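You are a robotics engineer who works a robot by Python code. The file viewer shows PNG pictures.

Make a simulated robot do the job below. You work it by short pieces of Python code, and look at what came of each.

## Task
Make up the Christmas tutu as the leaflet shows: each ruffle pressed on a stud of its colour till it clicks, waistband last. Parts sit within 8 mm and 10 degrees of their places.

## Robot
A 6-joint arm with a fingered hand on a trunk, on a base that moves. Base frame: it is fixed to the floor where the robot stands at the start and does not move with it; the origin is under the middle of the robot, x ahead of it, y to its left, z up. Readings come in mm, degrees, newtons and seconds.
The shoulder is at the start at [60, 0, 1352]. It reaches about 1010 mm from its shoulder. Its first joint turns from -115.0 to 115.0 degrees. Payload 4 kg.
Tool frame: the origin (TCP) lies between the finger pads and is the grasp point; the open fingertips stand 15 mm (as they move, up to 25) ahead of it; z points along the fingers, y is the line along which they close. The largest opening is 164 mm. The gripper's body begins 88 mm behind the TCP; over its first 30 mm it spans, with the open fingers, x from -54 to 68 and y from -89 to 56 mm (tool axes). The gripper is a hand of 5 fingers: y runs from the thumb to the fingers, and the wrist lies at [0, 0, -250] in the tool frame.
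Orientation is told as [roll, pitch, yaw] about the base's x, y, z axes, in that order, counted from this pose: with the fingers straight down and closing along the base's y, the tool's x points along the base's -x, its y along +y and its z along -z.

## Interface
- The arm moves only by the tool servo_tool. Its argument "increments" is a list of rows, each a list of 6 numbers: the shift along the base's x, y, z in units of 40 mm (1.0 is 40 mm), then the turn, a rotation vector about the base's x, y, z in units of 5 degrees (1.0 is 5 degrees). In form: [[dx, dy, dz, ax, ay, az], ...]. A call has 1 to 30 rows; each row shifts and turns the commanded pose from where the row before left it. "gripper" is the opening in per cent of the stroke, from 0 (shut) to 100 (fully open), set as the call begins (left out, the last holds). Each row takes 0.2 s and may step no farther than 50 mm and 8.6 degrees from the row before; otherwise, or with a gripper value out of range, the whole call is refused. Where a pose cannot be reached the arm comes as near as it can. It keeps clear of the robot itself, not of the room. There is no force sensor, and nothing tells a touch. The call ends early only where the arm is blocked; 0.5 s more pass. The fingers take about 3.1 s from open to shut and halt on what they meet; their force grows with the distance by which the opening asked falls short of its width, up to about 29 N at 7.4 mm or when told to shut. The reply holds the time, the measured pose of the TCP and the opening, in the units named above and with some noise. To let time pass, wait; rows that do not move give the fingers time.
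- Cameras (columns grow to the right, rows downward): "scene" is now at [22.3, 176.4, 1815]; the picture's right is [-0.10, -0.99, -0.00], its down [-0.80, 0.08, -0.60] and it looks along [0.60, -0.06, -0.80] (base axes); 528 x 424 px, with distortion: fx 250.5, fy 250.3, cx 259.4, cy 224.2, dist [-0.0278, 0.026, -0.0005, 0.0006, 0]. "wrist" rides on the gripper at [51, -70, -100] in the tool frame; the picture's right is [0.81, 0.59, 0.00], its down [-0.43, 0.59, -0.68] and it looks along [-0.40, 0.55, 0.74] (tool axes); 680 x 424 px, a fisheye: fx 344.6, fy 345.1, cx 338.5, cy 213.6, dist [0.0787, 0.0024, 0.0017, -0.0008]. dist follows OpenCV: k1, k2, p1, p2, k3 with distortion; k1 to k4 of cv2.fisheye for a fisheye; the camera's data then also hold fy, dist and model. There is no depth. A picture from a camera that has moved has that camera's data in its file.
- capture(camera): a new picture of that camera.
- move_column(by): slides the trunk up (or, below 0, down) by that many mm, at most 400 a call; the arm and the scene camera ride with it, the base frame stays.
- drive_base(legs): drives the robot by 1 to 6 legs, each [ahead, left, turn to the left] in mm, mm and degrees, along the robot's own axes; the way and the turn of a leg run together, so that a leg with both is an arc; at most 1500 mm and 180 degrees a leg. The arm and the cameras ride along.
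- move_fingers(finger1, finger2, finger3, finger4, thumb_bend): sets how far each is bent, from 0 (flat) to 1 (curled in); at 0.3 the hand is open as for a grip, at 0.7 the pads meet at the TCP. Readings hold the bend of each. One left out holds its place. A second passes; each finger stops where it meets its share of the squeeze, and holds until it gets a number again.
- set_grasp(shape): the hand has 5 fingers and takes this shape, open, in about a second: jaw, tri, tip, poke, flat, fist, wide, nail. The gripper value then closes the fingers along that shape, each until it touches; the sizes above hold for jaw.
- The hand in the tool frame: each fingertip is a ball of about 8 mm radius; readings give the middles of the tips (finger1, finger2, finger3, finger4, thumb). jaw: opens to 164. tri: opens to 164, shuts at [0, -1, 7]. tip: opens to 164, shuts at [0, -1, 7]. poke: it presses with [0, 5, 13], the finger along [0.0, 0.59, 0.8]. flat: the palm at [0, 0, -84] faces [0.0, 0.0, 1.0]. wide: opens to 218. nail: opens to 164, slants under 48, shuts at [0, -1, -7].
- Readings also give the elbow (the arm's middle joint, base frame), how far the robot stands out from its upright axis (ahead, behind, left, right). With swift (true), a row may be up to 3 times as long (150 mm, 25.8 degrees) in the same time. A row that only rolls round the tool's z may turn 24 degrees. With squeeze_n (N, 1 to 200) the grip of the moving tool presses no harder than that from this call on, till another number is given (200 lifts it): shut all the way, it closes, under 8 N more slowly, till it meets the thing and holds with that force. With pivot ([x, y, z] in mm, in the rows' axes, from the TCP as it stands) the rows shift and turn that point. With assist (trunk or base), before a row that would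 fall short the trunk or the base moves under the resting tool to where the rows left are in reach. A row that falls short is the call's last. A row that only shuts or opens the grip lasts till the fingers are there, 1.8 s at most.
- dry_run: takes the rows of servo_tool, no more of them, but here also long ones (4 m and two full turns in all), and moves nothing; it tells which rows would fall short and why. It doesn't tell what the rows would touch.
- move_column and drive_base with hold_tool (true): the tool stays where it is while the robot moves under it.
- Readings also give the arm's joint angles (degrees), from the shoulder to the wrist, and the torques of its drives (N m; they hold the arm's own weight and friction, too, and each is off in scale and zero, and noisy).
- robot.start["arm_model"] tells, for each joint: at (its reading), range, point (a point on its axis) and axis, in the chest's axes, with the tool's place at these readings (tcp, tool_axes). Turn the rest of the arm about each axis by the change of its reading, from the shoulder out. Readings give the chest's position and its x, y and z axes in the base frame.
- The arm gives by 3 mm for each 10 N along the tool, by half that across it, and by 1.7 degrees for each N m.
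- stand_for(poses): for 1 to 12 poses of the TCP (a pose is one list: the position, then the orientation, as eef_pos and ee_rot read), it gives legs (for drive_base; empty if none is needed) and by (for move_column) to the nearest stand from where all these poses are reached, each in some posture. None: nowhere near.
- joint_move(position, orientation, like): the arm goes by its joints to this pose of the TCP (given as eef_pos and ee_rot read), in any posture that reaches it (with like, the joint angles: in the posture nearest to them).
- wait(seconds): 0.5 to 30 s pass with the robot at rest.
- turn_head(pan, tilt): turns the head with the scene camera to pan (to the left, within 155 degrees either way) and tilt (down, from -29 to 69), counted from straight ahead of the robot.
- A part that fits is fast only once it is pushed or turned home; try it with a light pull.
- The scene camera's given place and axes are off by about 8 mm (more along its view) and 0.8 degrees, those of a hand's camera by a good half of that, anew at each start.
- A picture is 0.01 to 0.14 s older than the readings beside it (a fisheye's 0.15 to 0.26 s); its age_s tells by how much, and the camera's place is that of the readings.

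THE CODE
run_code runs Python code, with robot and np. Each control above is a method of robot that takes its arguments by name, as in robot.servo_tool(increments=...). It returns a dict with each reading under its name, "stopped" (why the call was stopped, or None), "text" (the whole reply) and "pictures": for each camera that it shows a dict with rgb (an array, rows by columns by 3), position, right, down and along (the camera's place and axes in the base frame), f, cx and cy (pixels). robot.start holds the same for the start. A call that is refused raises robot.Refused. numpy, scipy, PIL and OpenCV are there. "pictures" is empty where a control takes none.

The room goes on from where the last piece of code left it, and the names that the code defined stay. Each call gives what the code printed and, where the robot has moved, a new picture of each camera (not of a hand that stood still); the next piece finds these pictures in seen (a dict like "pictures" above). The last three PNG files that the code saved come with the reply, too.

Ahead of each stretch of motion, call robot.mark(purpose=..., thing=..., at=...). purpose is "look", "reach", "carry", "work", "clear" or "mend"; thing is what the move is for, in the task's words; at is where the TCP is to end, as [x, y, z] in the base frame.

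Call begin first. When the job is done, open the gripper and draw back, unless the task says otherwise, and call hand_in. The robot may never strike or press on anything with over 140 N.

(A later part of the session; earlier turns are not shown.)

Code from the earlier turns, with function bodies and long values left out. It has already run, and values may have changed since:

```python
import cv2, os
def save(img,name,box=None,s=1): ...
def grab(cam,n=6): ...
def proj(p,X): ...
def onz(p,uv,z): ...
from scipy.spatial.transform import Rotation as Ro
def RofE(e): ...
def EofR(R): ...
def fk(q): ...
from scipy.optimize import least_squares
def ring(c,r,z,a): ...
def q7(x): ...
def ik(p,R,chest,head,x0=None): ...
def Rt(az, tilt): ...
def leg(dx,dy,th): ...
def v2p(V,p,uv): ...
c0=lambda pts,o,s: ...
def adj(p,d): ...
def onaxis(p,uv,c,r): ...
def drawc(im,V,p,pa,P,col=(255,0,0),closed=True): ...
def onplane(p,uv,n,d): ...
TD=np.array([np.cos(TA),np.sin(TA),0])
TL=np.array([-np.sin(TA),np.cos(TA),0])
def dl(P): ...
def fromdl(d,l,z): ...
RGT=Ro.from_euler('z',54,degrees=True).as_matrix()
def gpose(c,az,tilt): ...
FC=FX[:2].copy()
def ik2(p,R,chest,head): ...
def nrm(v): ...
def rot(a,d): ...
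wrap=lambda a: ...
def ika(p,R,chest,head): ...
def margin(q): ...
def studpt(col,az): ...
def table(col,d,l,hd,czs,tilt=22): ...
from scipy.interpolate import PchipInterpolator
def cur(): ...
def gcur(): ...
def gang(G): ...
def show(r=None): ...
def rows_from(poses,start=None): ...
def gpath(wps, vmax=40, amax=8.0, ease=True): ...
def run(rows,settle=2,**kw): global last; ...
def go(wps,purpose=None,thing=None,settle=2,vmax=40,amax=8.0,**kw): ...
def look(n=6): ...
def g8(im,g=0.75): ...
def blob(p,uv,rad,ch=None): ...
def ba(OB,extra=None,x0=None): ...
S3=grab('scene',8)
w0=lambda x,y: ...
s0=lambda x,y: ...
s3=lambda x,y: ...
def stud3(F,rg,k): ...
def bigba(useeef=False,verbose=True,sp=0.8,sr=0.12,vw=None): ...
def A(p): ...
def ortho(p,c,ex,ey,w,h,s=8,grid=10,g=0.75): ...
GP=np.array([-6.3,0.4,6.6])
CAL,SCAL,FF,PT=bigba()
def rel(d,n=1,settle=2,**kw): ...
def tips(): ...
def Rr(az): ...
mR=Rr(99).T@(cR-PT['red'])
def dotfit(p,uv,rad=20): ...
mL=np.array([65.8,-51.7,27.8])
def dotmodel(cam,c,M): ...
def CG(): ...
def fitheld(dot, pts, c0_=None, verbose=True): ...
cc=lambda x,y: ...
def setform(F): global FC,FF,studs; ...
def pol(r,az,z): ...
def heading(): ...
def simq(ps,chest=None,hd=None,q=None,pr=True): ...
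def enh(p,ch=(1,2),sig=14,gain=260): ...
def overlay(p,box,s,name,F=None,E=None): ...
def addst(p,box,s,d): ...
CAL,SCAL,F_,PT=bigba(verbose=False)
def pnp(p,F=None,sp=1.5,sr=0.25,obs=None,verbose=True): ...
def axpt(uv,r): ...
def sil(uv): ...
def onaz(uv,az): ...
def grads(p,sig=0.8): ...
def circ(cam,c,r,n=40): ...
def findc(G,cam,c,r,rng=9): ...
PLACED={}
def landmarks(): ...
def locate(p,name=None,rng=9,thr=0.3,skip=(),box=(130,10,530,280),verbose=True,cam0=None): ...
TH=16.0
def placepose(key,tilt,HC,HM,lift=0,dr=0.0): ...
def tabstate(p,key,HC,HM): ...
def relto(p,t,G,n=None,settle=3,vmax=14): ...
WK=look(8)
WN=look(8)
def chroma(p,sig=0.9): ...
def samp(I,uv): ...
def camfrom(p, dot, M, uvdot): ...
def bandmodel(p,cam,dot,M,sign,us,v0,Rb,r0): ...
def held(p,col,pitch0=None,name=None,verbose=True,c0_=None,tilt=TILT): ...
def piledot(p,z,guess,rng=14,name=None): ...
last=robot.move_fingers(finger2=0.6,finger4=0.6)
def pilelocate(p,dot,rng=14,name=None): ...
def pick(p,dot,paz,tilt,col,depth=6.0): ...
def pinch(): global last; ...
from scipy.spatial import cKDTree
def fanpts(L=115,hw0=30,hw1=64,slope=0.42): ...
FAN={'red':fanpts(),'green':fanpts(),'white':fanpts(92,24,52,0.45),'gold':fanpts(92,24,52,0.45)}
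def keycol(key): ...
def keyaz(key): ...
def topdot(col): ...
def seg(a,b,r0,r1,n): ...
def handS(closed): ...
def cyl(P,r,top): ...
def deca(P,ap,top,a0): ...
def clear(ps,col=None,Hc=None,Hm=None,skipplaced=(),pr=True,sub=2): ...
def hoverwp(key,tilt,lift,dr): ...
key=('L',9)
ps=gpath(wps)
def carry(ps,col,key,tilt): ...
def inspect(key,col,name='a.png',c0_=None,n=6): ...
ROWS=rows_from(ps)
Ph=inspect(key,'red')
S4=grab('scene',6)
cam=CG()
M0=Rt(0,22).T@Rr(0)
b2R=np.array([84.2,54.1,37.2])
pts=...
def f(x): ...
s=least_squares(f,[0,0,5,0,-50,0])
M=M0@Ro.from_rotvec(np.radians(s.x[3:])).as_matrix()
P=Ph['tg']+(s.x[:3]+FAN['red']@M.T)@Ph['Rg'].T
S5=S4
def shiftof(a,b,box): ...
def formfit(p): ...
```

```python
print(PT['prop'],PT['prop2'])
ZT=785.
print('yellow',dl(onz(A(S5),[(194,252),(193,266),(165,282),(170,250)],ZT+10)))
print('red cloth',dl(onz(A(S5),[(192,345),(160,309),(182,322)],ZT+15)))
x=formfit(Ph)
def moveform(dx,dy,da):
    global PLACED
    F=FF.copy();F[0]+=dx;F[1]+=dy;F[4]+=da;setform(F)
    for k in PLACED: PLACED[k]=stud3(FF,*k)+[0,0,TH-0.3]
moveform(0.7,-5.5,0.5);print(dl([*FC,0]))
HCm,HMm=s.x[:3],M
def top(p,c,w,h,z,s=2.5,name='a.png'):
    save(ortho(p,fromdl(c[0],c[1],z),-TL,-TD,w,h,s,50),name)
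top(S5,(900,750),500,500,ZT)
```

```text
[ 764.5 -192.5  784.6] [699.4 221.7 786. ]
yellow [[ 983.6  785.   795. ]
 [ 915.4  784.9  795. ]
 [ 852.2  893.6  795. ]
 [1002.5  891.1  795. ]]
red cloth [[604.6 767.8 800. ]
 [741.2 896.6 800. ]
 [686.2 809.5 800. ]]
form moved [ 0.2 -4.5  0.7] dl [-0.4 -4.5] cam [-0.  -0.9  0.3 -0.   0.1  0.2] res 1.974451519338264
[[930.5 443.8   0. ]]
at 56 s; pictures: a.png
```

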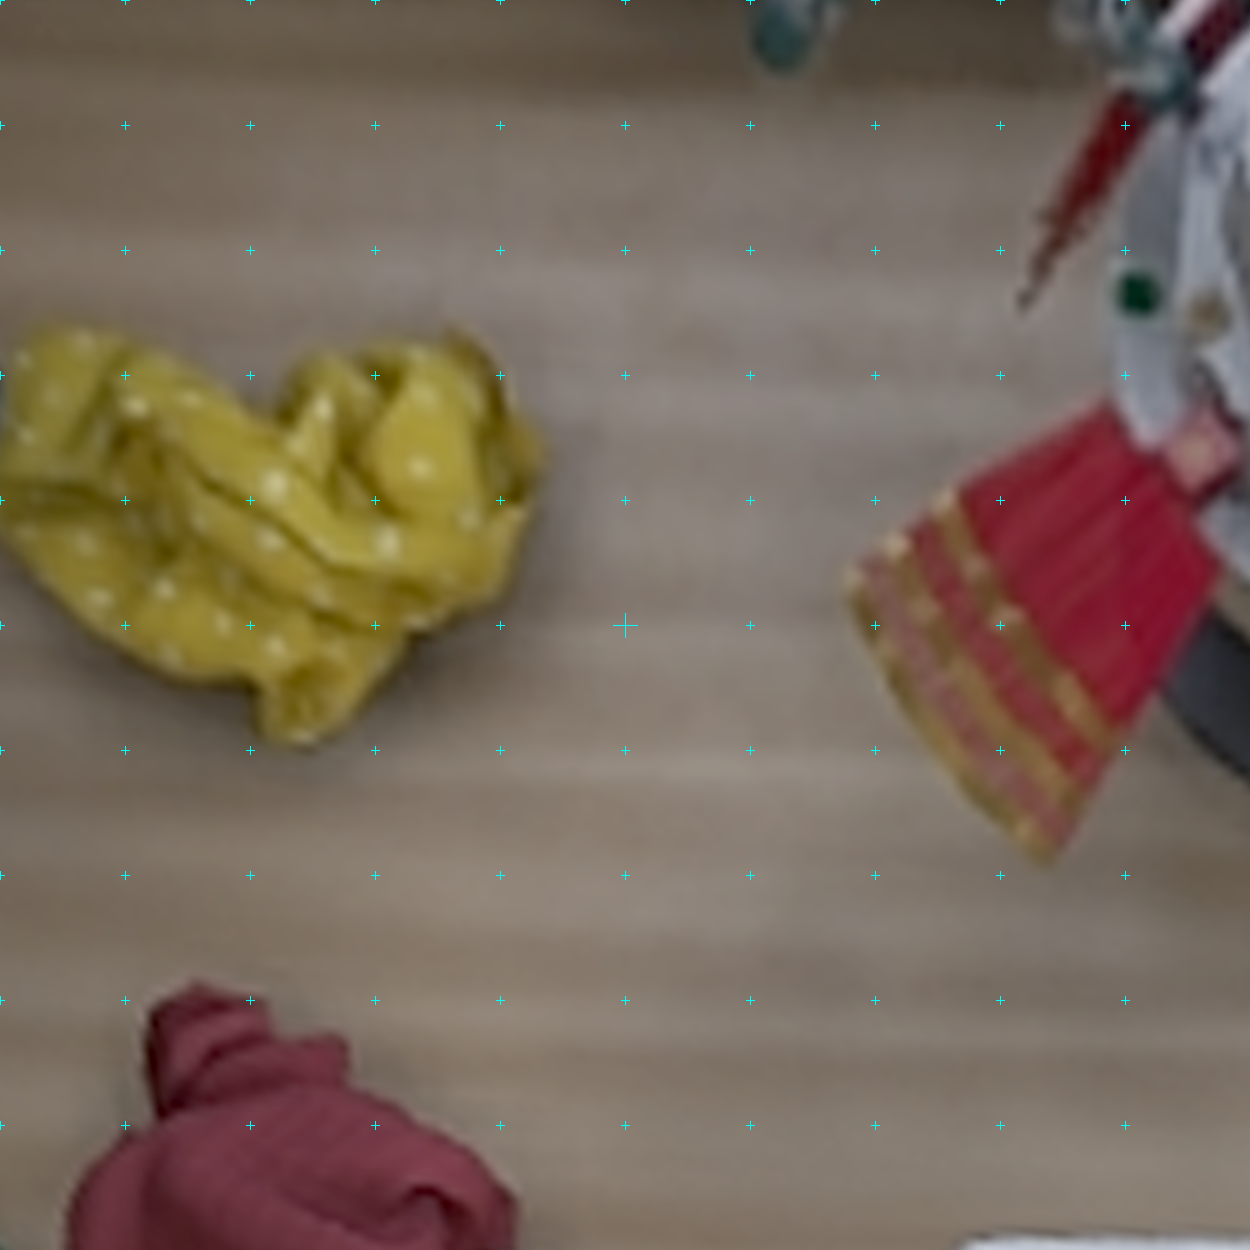

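```python
EXTRA=np.array([fromdl(d,l,z) for d,z in [(1123,865),(1123,850),(1123,835),(1140,865),(1160,865)] for l in np.arange(-90,1020,8)]+[fromdl(d,l,z) for d in np.arange(860,1025,10) for l in np.arange(783,900,10) for z in (795,815,835)])
EXT=cKDTree(EXTRA)
def arcwps(d,l,az):
    u=Rr(az)[:,0];E=fromdl(d,l,ZT)+120*u;W=[]
    for ang in (66,55,44,33,22,12,6.2): W.append((E-120.6*np.cos(np.radians(ang))*u+[0,0,120.6*np.sin(np.radians(ang))]+[0,0,4.0]+2.5*0*u,az,11))
    return W
best=[]
pl=cKDTree(np.vstack([PLACED[k]+FAN['red']@Rr(keyaz(k)).T for k in PLACED]));S=handS(True)
for d in range(915,990,10):
  for l in range(610,690,10):
    for az in (35,45,55,65):
        m=1e9
        for w in arcwps(d,l,az):
            p,R=gpose(*w);P=p+S[:,:3]@(R@RGT.T).T
            m=min(m,(EXT.query(P)[0]-S[:,3]).min(),(pl.query(P)[0]-S[:,3]).min(),(np.minimum(cyl(P,114,942),cyl(P,90,1056))-S[:,3]).min(),(1181-P@TD-S[:,3]).min())
        P=fromdl(d,l,ZT+10)+FAN['red'][:,:2]@Rr(az).T[:2];m=min(m,EXT.query(P)[0].min())
        best.append((round(m),d,l,az))
print(sorted(best)[::-1][:8])
```

```text
[(26, 925, 630, 35), (25, 955, 610, 65), (23, 935, 620, 45), (22, 945, 610, 65), (21, 935, 630, 35), (21, 925, 620, 45), (20, 935, 610, 65), (19, 965, 610, 65)]
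at 56 s; pictures: none, as the robot has not moved
```

```python
c,G=gcur();AW=arcwps(925,630,35)
wps=[(pol(150,62,972),56,19),(AW[0][0]+[0,0,25],38,12)]+AW[:4]
ps=gpath(wps,vmax=22,amax=5);simq(ps);_=clear(ps,'red',HCm,HMm)
S=handS(True);print(min((EXT.query(p+S[:,:3]@(R@RGT.T).T)[0]-S[:,3]).min() for p,R in ps))
robot.mark(purpose='mend',thing='red ruffle',at=[float(v) for v in gpose(*AW[-1])[0]])
run(rows_from(ps),3);show();print(tips())
Wm=look(4);save(g8(Wm['rgb']),'b.png',None,2)
```

```text
rows 13 min [-27.7  58.   64.3 -11.1  48.  119. ] max [-20.9  65.2  79.2   0.3  70.8 144.5] end [-27.5  63.9  79.2   0.3  48.  144.5] margin 10.2 maxstep [1.3 2.4 5.  2.  3.4 3.9]
clear: hand/form 17@0.5 hand/blind 35@3.0 ruffle/form 15@0.5 of 13
27.60426199325135
t 59.3 stop None pinch [841.7 765.6 855.4] az,tilt,roll [35.  10.8 -0.3] q [-27.4, 63.4, 0.0, 79.7, 0.5, 47.6, 144.2] bend [0.07, 0.62, 1.0, 0.65, 0.11] open 127.0
[[-10.1  17.   10.8]
 [ -9.7 -13.    9.5]]
at 59 s; pictures: scene, wrist, b.png
```

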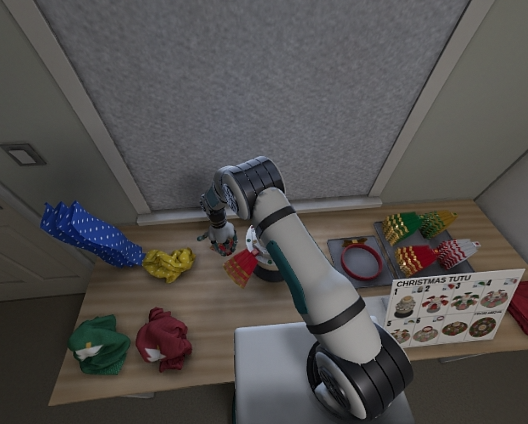

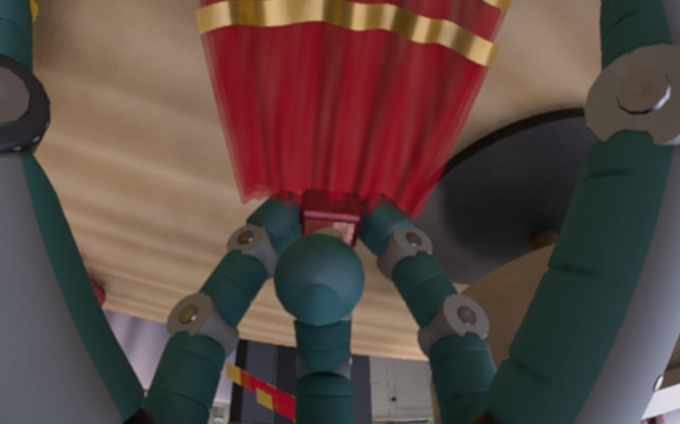

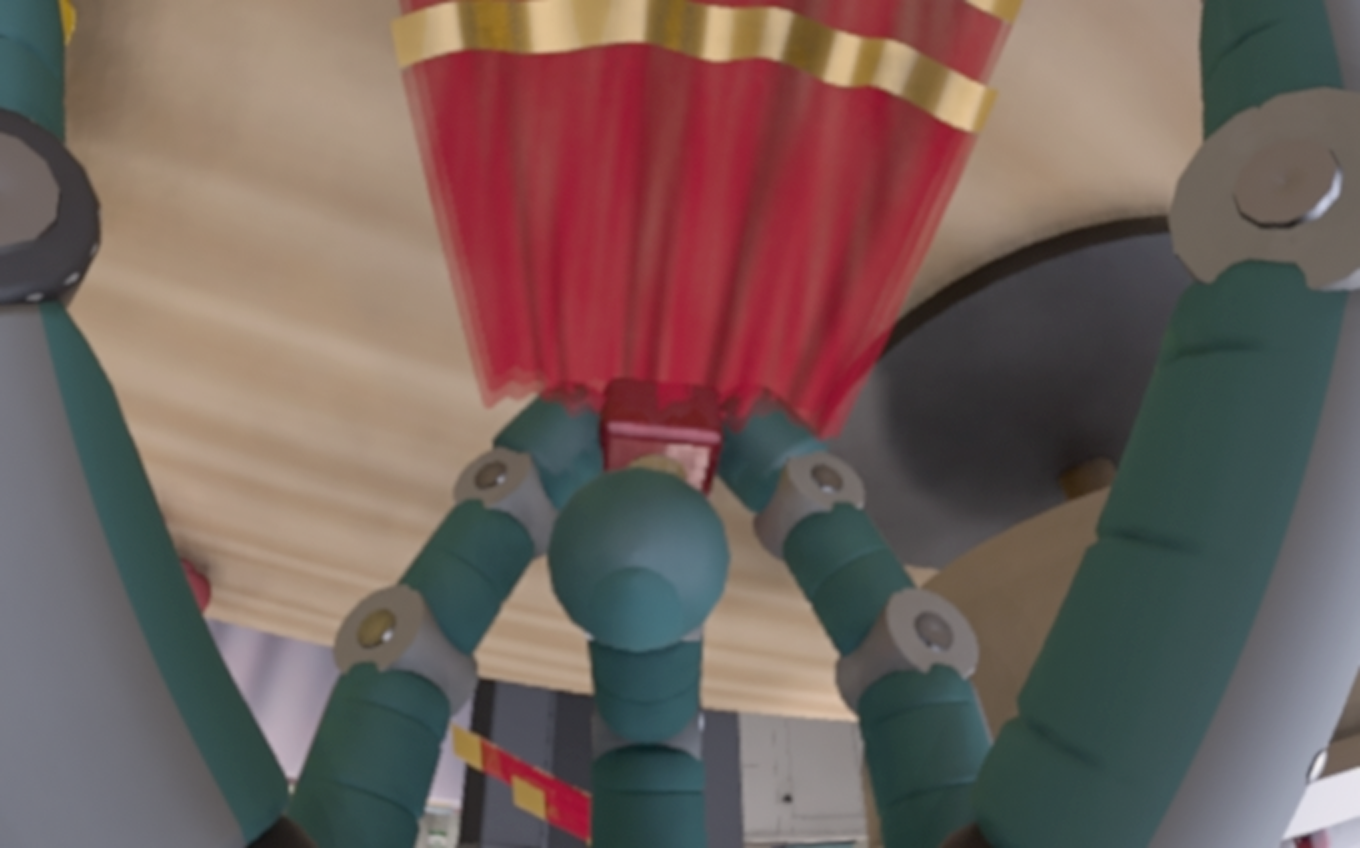

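```python
AW[-1]=(AW[-1][0]-[0,0,1.5],35,11)
go(AW[4:],vmax=20,settle=2);show();print(tips())
Wm1=look(4)
last=robot.move_fingers(finger2=0.59,finger4=0.59);show();print(tips())
Wm2=look(6);save(np.vstack([cv2.resize(g8(p['rgb'])[0:300,90:560],None,fx=2.4,fy=2.4,interpolation=cv2.INTER_CUBIC) for p in (Wm1,Wm2)]),'b.png')
```

```text
t 61.1 stop None pinch [825.3 753.6 799.9] az,tilt,roll [34.8 10.   1. ] q [-27.9, 68.4, 0.0, 80.4, -1.0, 41.2, 146.1] bend [0.0, 0.62, 1.0, 0.65, 0.11] open 127.4
[[-11.   17.9  11. ]
 [ -8.5 -12.6  10.4]]
t 62.1 stop None pinch [825.3 753.8 799.6] az,tilt,roll [34.9 10.1  0.9] q [-27.9, 68.4, 0.0, 80.2, -1.0, 41.5, 146.0] bend [0.0, 0.57, 1.0, 0.6, 0.11] open 128.9
[[-11.8  30.8  10.2]
 [-11.5 -24.7   9.4]]
at 62 s; pictures: scene, wrist, b.png
```

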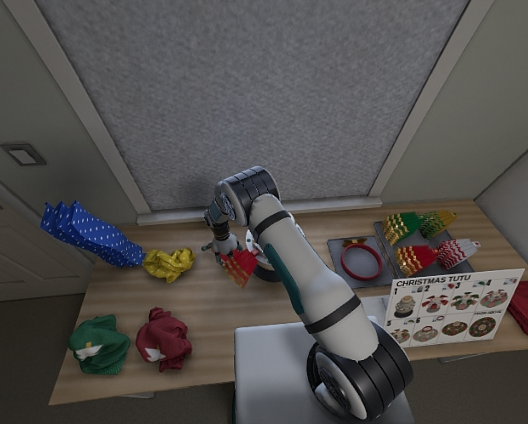

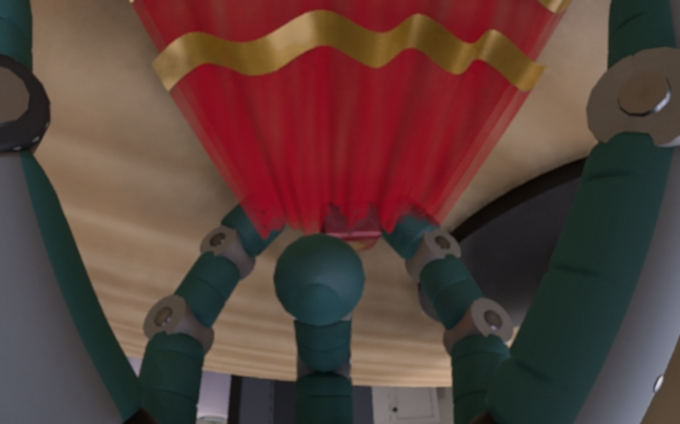

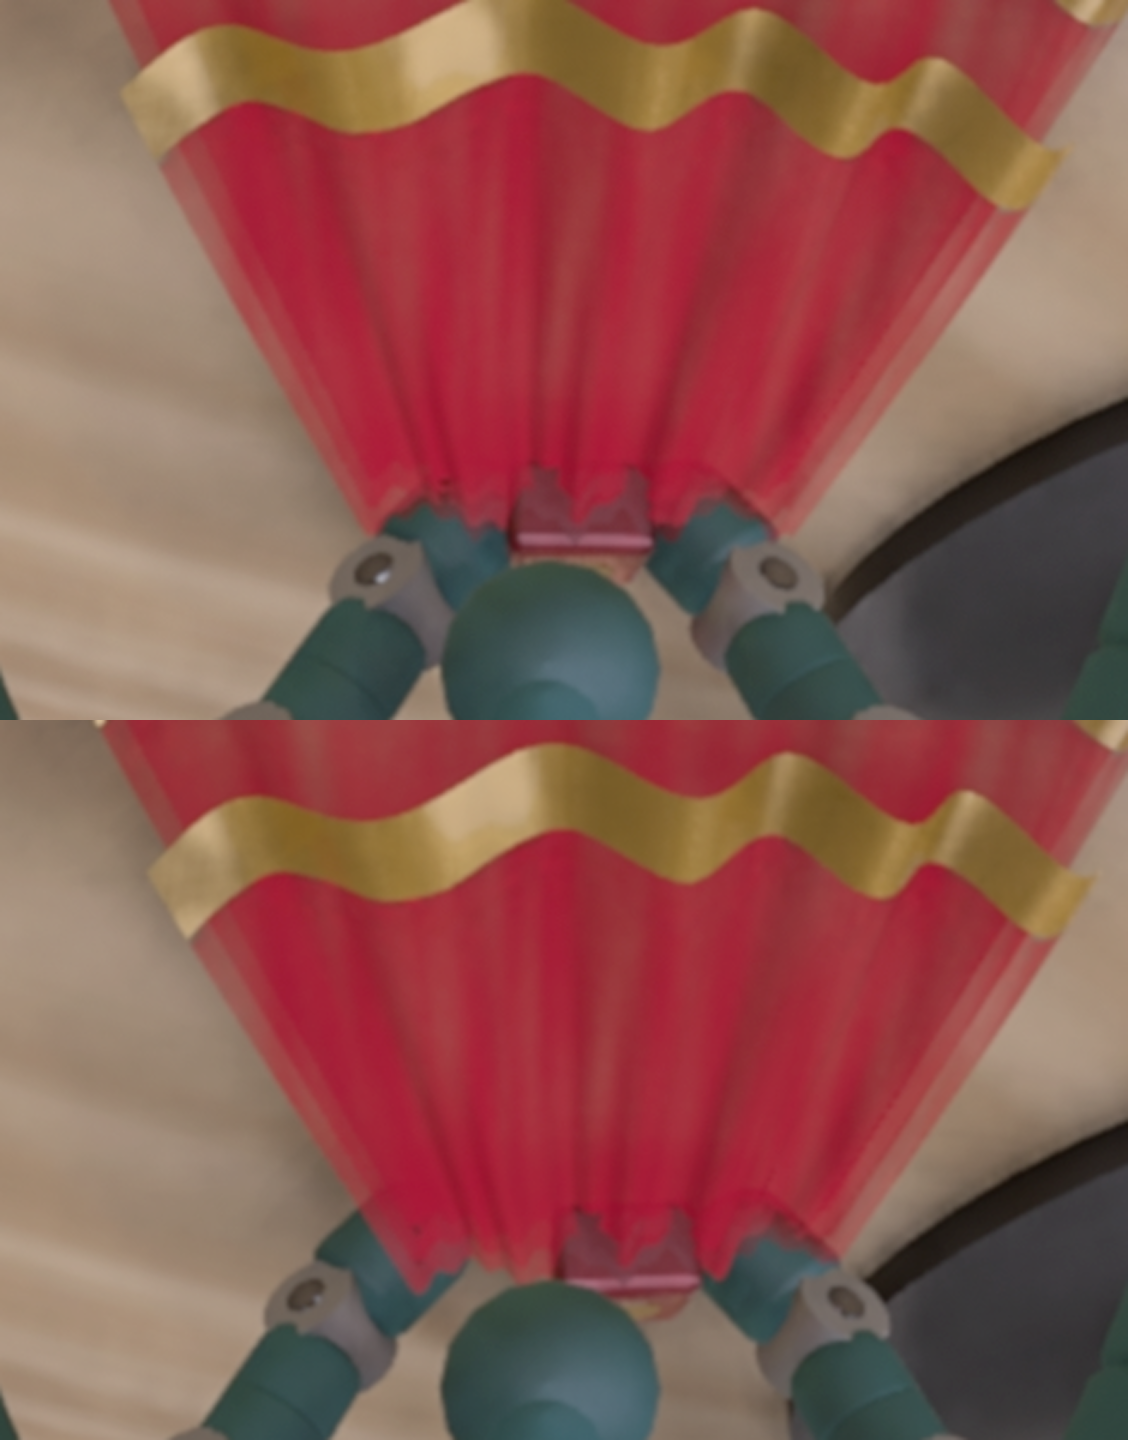

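```python
def fitpts(pts,x0,sd=8):
    cam=CG();M0=Rt(0,22).T@Rr(0)
    def f(x):
        M=M0@Ro.from_rotvec(np.radians(x[3:])).as_matrix()
        return np.r_[np.concatenate([proj(cam,x[:3]+M@m)[0]-uv for m,uv in pts]),(x[:3]-x0[:3])/sd]
    s=least_squares(f,x0);print(s.x,s.fun);return s.x[:3],M0@Ro.from_rotvec(np.radians(s.x[3:])).as_matrix()
q=lambda x,y:c0([(x,y)],[90,0],2.4)[0]
for p,pts in((Wm1,[(mL,q(161,165)),(mR,q(1032,205)),(np.array([13.5,-31.5,3]),q(372,533)),(np.array([13.5,31.5,3]),q(790,540)),(np.array([10,-10,1.5]),q(520,540)),(np.array([10,10,1.5]),q(648,545))]),
             (Wm2,[(mL,q(188,220)),(mR,q(1063,212)),(np.array([13.5,-31.5,3]),q(420,572)),(np.array([13.5,31.5,3]),q(838,540)),(np.array([10,-10,1.5]),q(565,562)),(np.array([10,10,1.5]),q(695,560))])):
    hc,hm=fitpts(pts,np.array([-8,3,-4,0,5,5.]))
    G=p['R']@RGT.T;P=p['tcp']+(hc+FAN['red']@hm.T)@G.T
    print('dot',p['tcp']+G@hc,'tab bottom z',P[2:27:3,2],'hem z',P[-11:,2],'axes',G@hm[:,0],G@hm[:,1])
ft=np.array(last['fingertips']);print(p['tcp']+ft@p['R'].T);print('tips in ruffle frame',(ft@RGT.T-hc)@hm)
```

```text
[-17.5   2.4   2.1   0.9   7.    5.1] [-0.4 -0.3  1.2 -0.9  3.2 -1.9 -3.3 -1.6 -0.1  3.  -0.7  1.8 -1.2 -0.1  0.8]
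dot [818.  746.2 806.3] tab bottom z [787.8 787.6 787.3 791.4 791.2 790.9 795.  794.7 794.5] hem z [799.3 800.1 800.7 801.  801.  800.9 800.5 799.8 799.  797.9 796.5] axes [0.8 0.5 0.3] [ 0.5 -0.9 -0. ]
[-19.5  10.    0.2   5.3   8.3   4.6] [ 0.4  0.4  2.3 -2.5  2.6 -3.  -5.6 -0.1  1.   3.9 -1.   1.4 -1.4  0.9  0.5]
dot [820.9 739.2 808.3] tab bottom z [790.7 789.6 788.6 794.4 793.4 792.3 798.2 797.1 796.1] hem z [808.2 808.1 807.8 807.2 806.3 805.3 803.9 802.4 800.6 798.5 796.2] axes [0.8 0.5 0.3] [ 0.5 -0.8 -0.1]
[[950.3 756.6 800.6]
 [837.8 725.3 797.5]
 [854.8 775.6 848.1]
 [806.3 771.2 797.4]
 [873.1 877.6 803.2]]
tips in ruffle frame [[110.8  54.2  43.2]
 [  3.5  21.7  10.6]
 [ 58.3 -16.8 -19.5]
 [ -0.7 -33.6  14.9]
 [105.6 -88.9  53.3]]
at 62 s; pictures: none, as the robot has not moved
```

```python
c,G=gcur();u=Rr(35)[:,0]
go([(c-7*u+[0,0,6],35,7),(c-14*u+[0,0,30],33,5)],vmax=12,settle=3);show();print(tips())
Wm3=look(8);save(g8(Wm3['rgb']),'b.png',None,2)
```

```text
t 63.5 stop None pinch [815.5 745.5 827.3] az,tilt,roll [33.   6.3 -0.5] q [-27.2, 61.0, 0.0, 90.6, 1.4, 34.6, 145.2] bend [0.08, 0.59, 1.0, 0.59, 0.11] open 126.7
[[ -9.4  29.2   6.2]
 [-11.  -28.9   7.3]]
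at 64 s; pictures: scene, wrist, b.png
```

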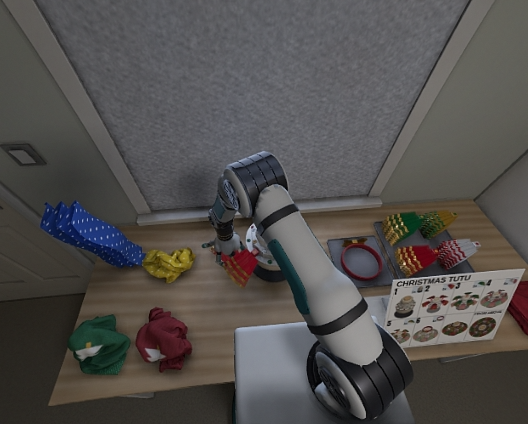

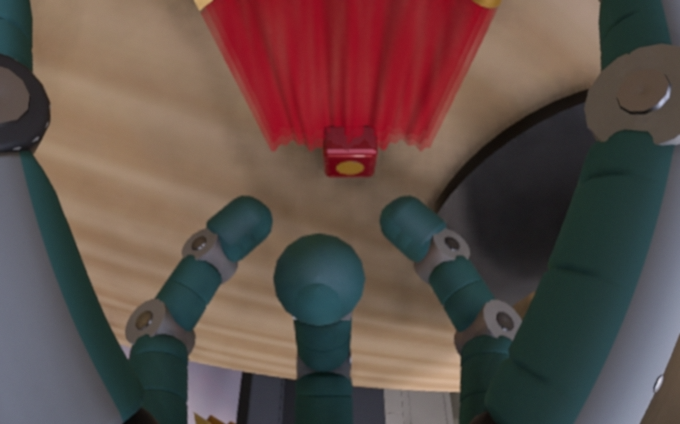

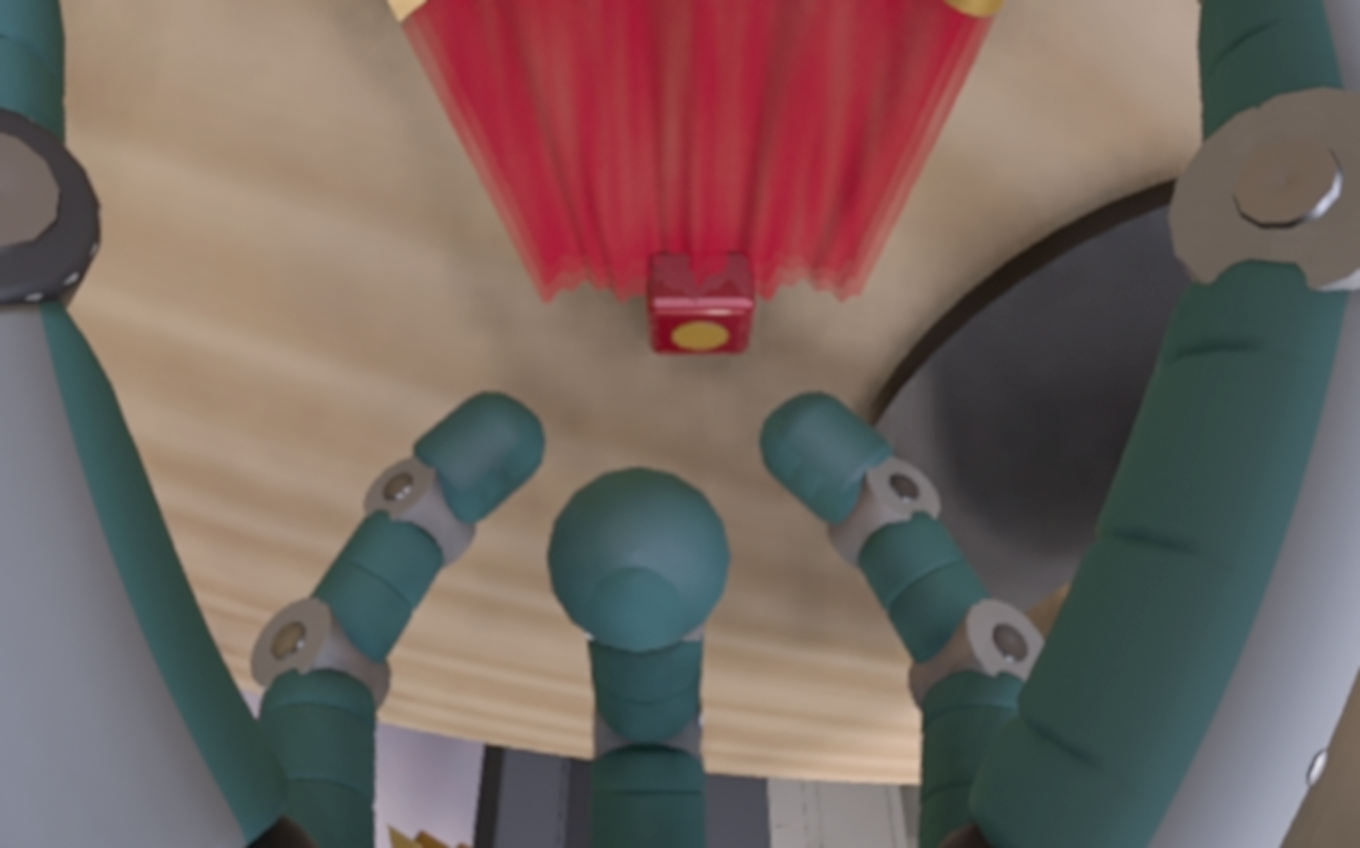

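```python
p=Wm3;q=lambda x,y:c0([(x,y)],[0,0],2)[0]
df=dotfit(p,(350,167),17);print(df)
pts=[(mL,q(401,22)),(mR,q(996,13)),(np.zeros(3),df[:2]),(np.zeros(3),df[:2])]
cam=CG();M0=Rt(0,22).T@Rr(0)
def f(x):
    M=M0@Ro.from_rotvec(np.radians(x[3:])).as_matrix()
    return np.r_[np.concatenate([proj(cam,x[:3]+M@m)[0]-uv for m,uv in pts]),(dotmodel(cam,x[:3],M)[2:]-df[2:]*[1.02,0.97])/0.3,((p['R']@RGT.T@M)[2,1])*100]
s=least_squares(f,[-5,10,25,0,5,0]);print(s.x,s.fun)
hc,hm=s.x[:3],M0@Ro.from_rotvec(np.radians(s.x[3:])).as_matrix()
G=p['R']@RGT.T;Mw=G@hm;P=p['tcp']+(hc+FAN['red']@hm.T)@G.T;dotw=p['tcp']+G@hc
print('dot',dotw,'tab bottom z',P[2:27:3,2],'hem z',P[-11:,2],'axes',Mw[:,0],Mw[:,1],'az,pitch',gang(Mw))
for nm,uv in(('rootL',q(546,302)),('rootR',q(853,298))):
    print(nm,[((onplane(cam,uv,hm[:,2],hm[:,2]@hc+z)[0]-hc)@hm).round(1).tolist() for z in (2,5,8)])
# foot of the form gives the table's height
cw=A(p)
for uv in (q(872,420),q(960,300),q(1060,225),q(1170,180)):
    print([ (z,round(float(np.hypot(*(onz(cw,uv,z)[0][:2]-FC))),1)) for z in (782,785,788,791)])
```

```text
[349.9 171.3  16.4  12.2]
[-4.2 10.7 27.5 -0.4 -2.2 -1.6] [  1.8  -3.8  -2.4  -3.4   0.3   3.4   0.3   3.4  -6.3 -11.6   0.5]
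dot [820.9 736.9 806.2] tab bottom z [788.  788.1 788.1 790.6 790.7 790.7 793.2 793.3 793.3] hem z [787.4 788.2 788.9 789.3 789.7 789.8 789.8 789.6 789.2 788.7 788. ] axes [0.8 0.6 0.2] [ 0.6 -0.8  0. ] az,pitch (np.float64(34.543191685854666), np.float64(-13.5629514589366), np.float64(0.26692083914187564))
rootL [[14.9, -31.4, 2.0], [11.1, -32.4, 5.0], [7.3, -33.4, 8.0]]
rootR [[15.8, 30.5, 2.0], [12.0, 31.7, 5.0], [8.3, 32.8, 8.0]]
[(782, 106.5), (785, 108.2), (788, 110.0), (791, 111.8)]
[(782, 108.1), (785, 110.7), (788, 113.3), (791, 115.9)]
[(782, 108.7), (785, 111.4), (788, 114.1), (791, 116.8)]
[(782, 107.6), (785, 110.1), (788, 112.5), (791, 115.0)]
at 64 s; pictures: none, as the robot has not moved
```

```python
save(g8(p['rgb']),'a.png',(310,115,390,190),12)
df=np.array([349.6,167.4,14.1,7.3])
pts=[(mL,q(401,22)),(mR,q(996,13)),(np.zeros(3),df[:2]),(np.zeros(3),df[:2]),(np.array([11.5,-32,5]),q(546,302)),(np.array([11.5,32,5]),q(853,298))]
s=least_squares(f,[-5,10,25,0,5,0]);print(s.x,s.fun)
hc,hm=s.x[:3],M0@Ro.from_rotvec(np.radians(s.x[3:])).as_matrix()
G=p['R']@RGT.T;Mw=G@hm;P=p['tcp']+(hc+FAN['red']@hm.T)@G.T;dotw=p['tcp']+G@hc
print('dot',dotw,'tab bottom z',P[2:27:3,2],'hem z',P[-11:,2],'az,pitch',gang(Mw))
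print(held(p,'red',c0_=hc))
```

```text
[-5.1 10.7 32.4  0.1  4.1 -1.3] [-0.8  0.   0.3  0.1  0.1  2.5  0.1  2.5  2.  -3.1 -1.6 -1.9  0.1 -0.5 -0.3]
dot [819.7 736.2 801.5] tab bottom z [782.7 782.7 782.7 786.5 786.4 786.4 790.2 790.2 790.1] hem z [795.  796.1 796.9 797.5 797.8 797.9 797.7 797.3 796.7 795.8 794.7] az,pitch (np.float64(34.34493866071306), np.float64(-19.834066693610968), np.float64(-0.155432807001275))
held dot [-5.  10.7 34.3] roll,pitch,yaw [-0.4  2.7 -0.4] {'dot': 32, 'band': 7, 'rms': 0.64, 'sc': 0.74} px [349.4 167.2]
(array([-5. , 10.7, 34.3]), array([[ 0.9,  0. ,  0.4],
       [-0. ,  1. ,  0. ],
       [-0.4, -0. ,  0.9]]))
at 64 s; pictures: a.png
```

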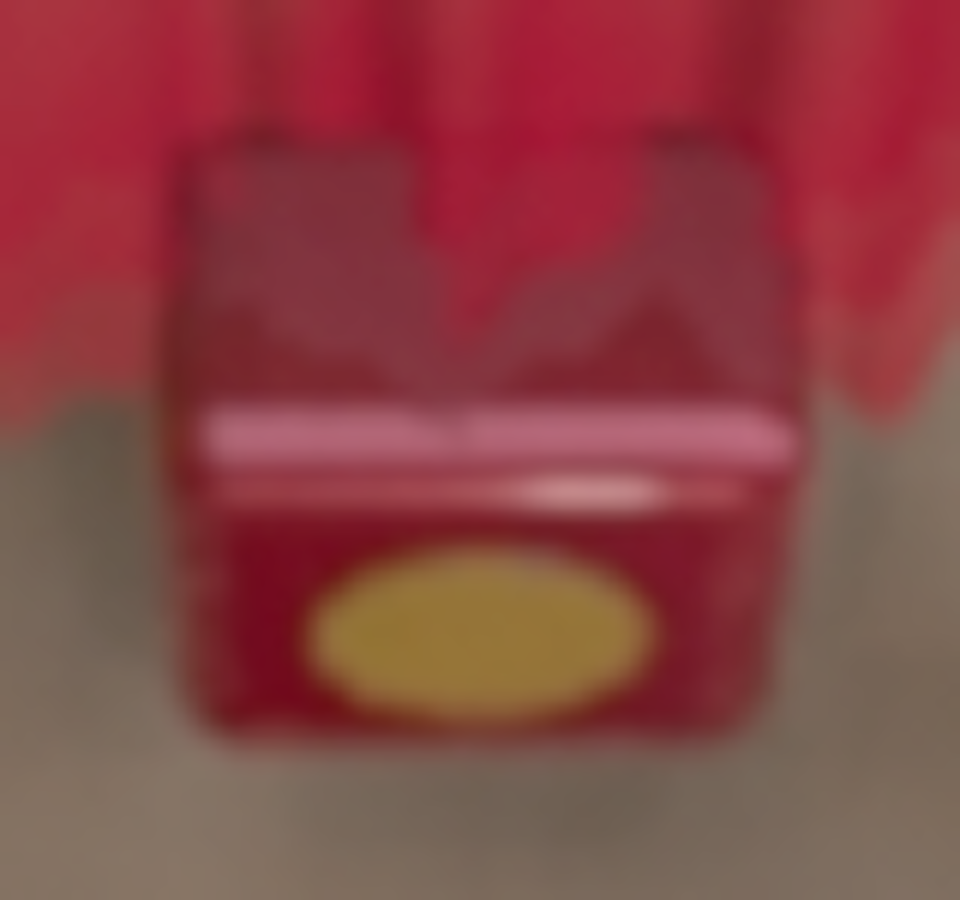

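```python
hc=np.array([-4.2,10.6,32.3]);hm=M0@Ro.from_rotvec(np.radians([0,3.2,-0.9])).as_matrix()
G0=p['R']@RGT.T;Mw=G0@hm;dotw=p['tcp']+G0@hc;azr=gang(Mw)[0];print(gang(Mw))
p['Rg'],p['tg']=G0,p['tcp']
G=Rt(azr,5.5);t=dotw+Mw@[2,0,5.5]-G@GP
robot.mark(purpose='mend',thing='red ruffle',at=[float(v) for v in t])
# centre over the tab first, then straight down
d=t-p['tg'];rv=np.degrees(Ro.from_matrix(G@G0.T).as_rotvec())
run([[*(d*[0.7,0.7,0.25]/40),*(rv*.7/5)],[*(d*[0.3,0.3,0.4]/40),*(rv*.3/5)],[*(d*[0,0,0.35]/40),0,0,0]],3);show()
Wr0=look(4);held(Wr0,'red',c0_=[-10,0.4,2])
```

```text
(np.float64(33.903390586990504), np.float64(-18.915912443875214), np.float64(-0.2354815480637217))
t 64.8 stop None pinch [822.7 738.5 799.2] az,tilt,roll [34.2  5.2 -0.3] q [-26.4, 64.9, 0.0, 88.4, 0.7, 31.8, 143.8] bend [0.08, 0.59, 1.0, 0.59, 0.11] open 126.7
held dot [-11.4   0.8   4.5] roll,pitch,yaw [-0.6  3.7 -0.3] {'dot': 32, 'band': 66, 'rms': 0.63, 'sc': 0.54} px [326.5 223.6]
at 65 s; pictures: scene, wrist
```

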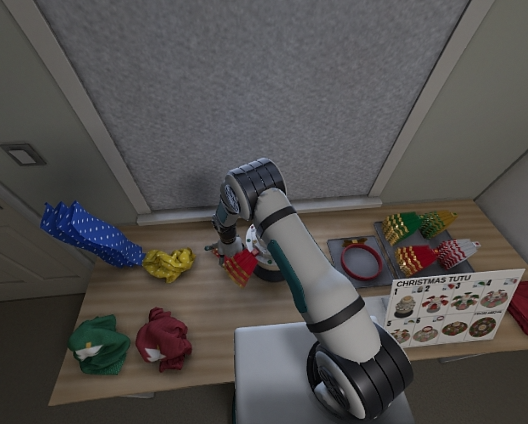

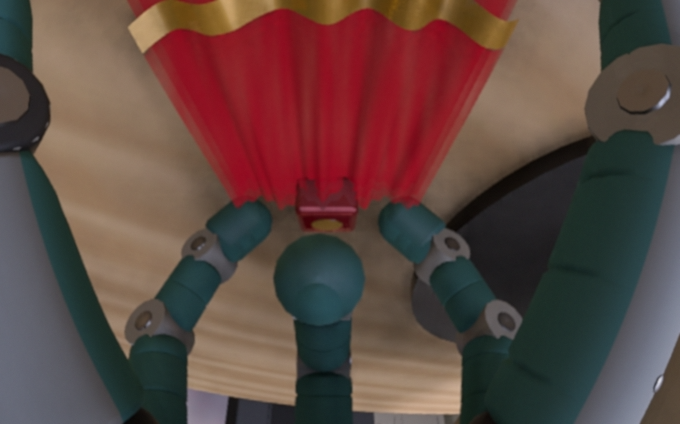

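```python
rel([0,0,-1.3],settle=0)
pinch();show()
last=robot.wait(seconds=0.5)
p1=look(3);held(p1,'red',c0_=[-10,0.4,4]);print(tips().tolist())
rel([0,0,4],n=1,settle=3);show()
p2=look(3);held(p2,'red',c0_=[-9,0.4,5]);print(tips().tolist())
run([[0,0,z/40,0,0,0] for z in (4,7,9,7,3)],3);show()
p3=look(4);held(p3,'red',c0_=[-9,0.4,5]);print(tips().tolist())
```

```text
pinch [[-5.6, 17.9, 11.3], [-5.1, -17.4, 9.7]] [0.08, 0.63, 1.0, 0.63, 0.11]
t 66.6 stop None pinch [821.9 740.3 799.1] az,tilt,roll [34.2  5.3 -0.2] q [-26.4, 64.9, 0.0, 88.4, 0.7, 31.9, 143.8] bend [0.08, 0.63, 1.0, 0.63, 0.11] open 126.7
held dot [-10.6  -0.4   5.1] roll,pitch,yaw [-0.6  3.8  0.1] {'dot': 32, 'band': 66, 'rms': 0.64, 'sc': 0.58} px [323.5 221. ]
[[-4.949092842865047, 17.686901368886016, 10.9], [-5.240622378389866, -18.441688563879374, 10.9]]
t 67.9 stop None pinch [822.8 739.2 800.7] az,tilt,roll [34.1  5.3 -0.3] q [-26.4, 64.5, 0.0, 88.7, 0.7, 32.0, 143.8] bend [0.08, 0.63, 1.0, 0.63, 0.12] open 126.7
held dot [-9.7 -0.4  5.8] roll,pitch,yaw [-0.2  3.3  0.8] {'dot': 32, 'band': 66, 'rms': 0.58, 'sc': 0.53} px [323.6 218.1]
[[-4.949092842865047, 17.686901368886016, 10.9], [-3.8804754827434444, -18.441038745901135, 10.1]]
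t 69.6 stop None pinch [821.8 740.3 829.8] az,tilt,roll [34.1  5.3 -0.3] q [-26.4, 60.3, 0.0, 91.4, 0.7, 33.4, 143.9] bend [0.08, 0.63, 1.0, 0.63, 0.12] open 126.7
held dot [-9.6 -0.4  5.6] roll,pitch,yaw [ 0.3 -1.4  1.3] {'dot': 32, 'band': 66, 'rms': 0.38, 'sc': 0.81} px [323.4 218.2]
[[-4.949092842865047, 17.686901368886016, 10.9], [-3.8804754827434444, -18.441038745901135, 10.1]]
at 70 s; pictures: scene, wrist
```

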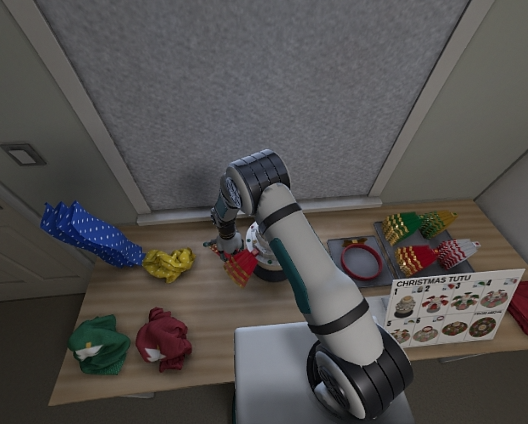

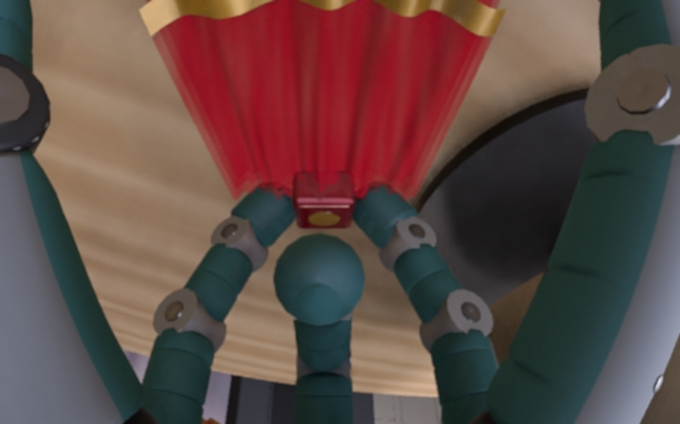

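```python
def gpath2(wps,vmax=40,amax=8.0,acc=8.0,dec=10.0):
    # like gpath, with the step per row growing and shrinking by a set amount
    c,G=gcur();az,ti,ro=gang(G);az=az+360*np.round((wps[0][1]-az)/360)
    W=np.array([[*c,az,ti]]+[[*w[0],w[1],w[2]] for w in wps],float)
    m=lambda d:np.maximum(np.linalg.norm(d[:,:3],axis=1),np.hypot(d[:,3],d[:,4])*vmax/amax)+1e-9
    s=np.r_[0,np.cumsum(m(np.diff(W,axis=0)))];F=PchipInterpolator(s,W)
    ss=np.linspace(0,s[-1],1500);L=np.r_[0,np.cumsum(m(np.diff(F(ss),axis=0)))]
    n=1
    while True:
        i=np.arange(n);w=np.minimum(vmax,np.minimum(acc*(i+0.7),dec*(n-i-0.4)))
        if w.sum()>=L[-1]: break
        n+=1
    u=np.cumsum(w)/w.sum()*L[-1]
    return [gpose(v[:3],v[3],v[4]) for v in F(np.interp(u,L,ss))]
hc,hm=held(p3,'red',c0_=[-9,0.4,5],verbose=False)
c,G=gcur()
wps=[(pol(182,88,900),42,11),(pol(160,74,975),55,19),(pol(135,65,1000),60,22)]
ps=gpath2(wps,vmax=28,amax=5,acc=6,dec=7);simq(ps);_=clear(ps,'red',hc,hm)
S=handS(True);print(min((EXT.query(p+S[:,:3]@(R@RGT.T).T)[0]-S[:,3]).min() for p,R in ps))
robot.mark(purpose='carry',thing='red ruffle',at=[float(v) for v in gpose(*hoverwp(key,21,0,0))[0]])
rows=rows_from(ps)
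if min(v.min() for v in _.values())>8:
    run(rows,3);show()
    p4=look(6);held(p4,'red',c0_=[-9,0.4,5]);print(tips().tolist())
```

```text
rows 12 min [-26.6  57.2  68.8 -11.   34.3 119.6] max [-22.5  60.8  90.5   0.2  73.4 144.3] end [-22.5  57.2  69.2 -11.   73.4 119.6] margin 7.6 maxstep [0.7 0.7 3.9 2.  6.2 3.9]
clear: hand/placed 9@0.5 hand/form 10@0.5 ruffle/form 33@12.0 of 12
41.757634514853194
t 72.7 stop None pinch [ 916.7  693.4 1001.9] az,tilt,roll [59.9 22.   0.3] q [-22.6, 56.7, 0.0, 69.4, -11.3, 73.5, 120.0] bend [0.08, 0.63, 1.0, 0.63, 0.12] open 126.7
held dot [-9.5 -0.4  5.6] roll,pitch,yaw [ 0.3 -1.4  1.5] {'dot': 32, 'band': 66, 'rms': 0.37, 'sc': 0.8} px [323.5 218.2]
[[-4.949092842865047, 17.686901368886016, 10.9], [-3.8804754827434444, -18.441038745901135, 10.1]]
at 73 s; pictures: scene, wrist
```

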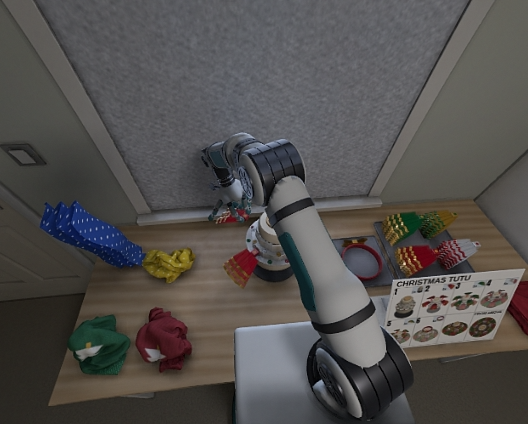

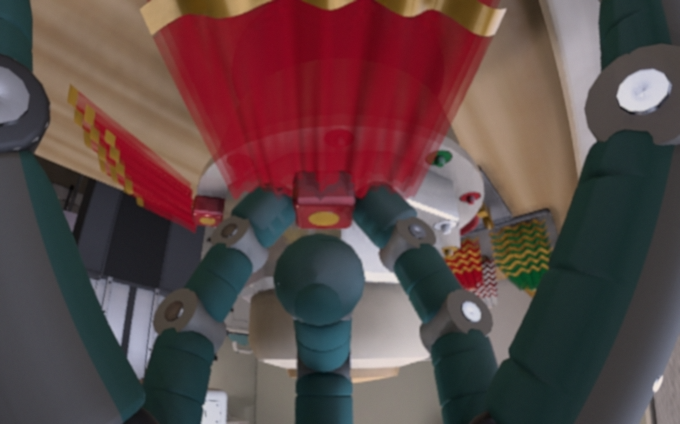

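```python
def debias(hc):
    cg=CG()['position'];return hc+1.0*nrm(cg-hc)
def inspect(key,col,name='a.png',c0_=(-9.3,0,5.3),n=6,p=None):
    p=p or look(n);locate(p,None);hc,hm=held(p,col,c0_=c0_);hc=debias(hc);b,m,M=tabstate(p,key,hc,hm);p['hc'],p['hm'],p['b'],p['m'],p['M']=hc,hm,b,m,M
    if name:
        box=(110,0,550,290);s_=3;im=cv2.resize(g8(p['rgb'],0.65)[box[1]:box[3],box[0]:box[2]],None,fx=s_,fy=s_,interpolation=cv2.INTER_CUBIC);LM=landmarks()
        for q in [x for k,c,u,s,_ in p['ob'] for x in circ(p['cam'],c,LM[k][1],16)[0]]+list(p['hp'][::2]):
            cv2.circle(im,tuple(int(round(v)) for v in (q-box[:2]+.5)*s_-.5),1,(0,255,255),-1)
        save(im,name)
    return p
P1=inspect(key,'red',None,p=p4);formfit(P1)
t,G=placepose(key,20.5,P1['hc'],P1['hm'],lift=12,dr=0.0)
relto(P1,t,G,vmax=12);show()
P2=inspect(key,'red')
```

```text
loc [0.82, -0.9, -0.56, -0.01, 0.09, 0.17] L0:0.71[0.9, -0.1] L1:0.78[-0.4, 0.2] L7:0.90[0.2, -0.4] L8:0.85[0.0, -0.1] L9:0.80[-0.0, 0.3] U7:0.45[-0.5, 0.1]
held dot [-9.5 -0.4  5.6] roll,pitch,yaw [ 0.3 -1.4  1.5] {'dot': 32, 'band': 66, 'rms': 0.37, 'sc': 0.8} px [323.5 218.2]
tab underside: out 28.5 side -6.5 up 45.4 | middle out 28.7 side -6.5 | roll,pitch,yaw [-0.2 -1.6  3. ]
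form moved [-0.8  0.2  0.1] dl [-0.7  0.3] cam [-0.  -0.6  0.3  0.   0.1  0.2] res 2.382033928532792
t 74.2 stop None pinch [908.1 665.3 969. ] az,tilt,roll [62.8 20.3  0.1] q [-20.6, 55.3, 0.0, 77.3, -12.3, 65.0, 117.0] bend [0.08, 0.63, 1.0, 0.63, 0.12] open 126.7
loc [1.84, 0.08, 1.26, -0.01, 0.02, 0.31] L0:0.89[0.1, -0.0] L1:0.84[-0.0, 0.2] L7:0.89[-0.0, -0.4] L8:0.87[0.1, 0.5] L9:0.68[-0.2, -0.2]
held dot [-9.5 -0.4  5.7] roll,pitch,yaw [ 0.1 -1.7  1.4] {'dot': 32, 'band': 66, 'rms': 0.38, 'sc': 0.8} px [323.5 218. ]
tab underside: out -0.2 side 0.1 up 11.6 | middle out -0.2 side 0.1 | roll,pitch,yaw [ 0.  -0.2  0.1]
at 74 s; pictures: scene, wrist, a.png
```

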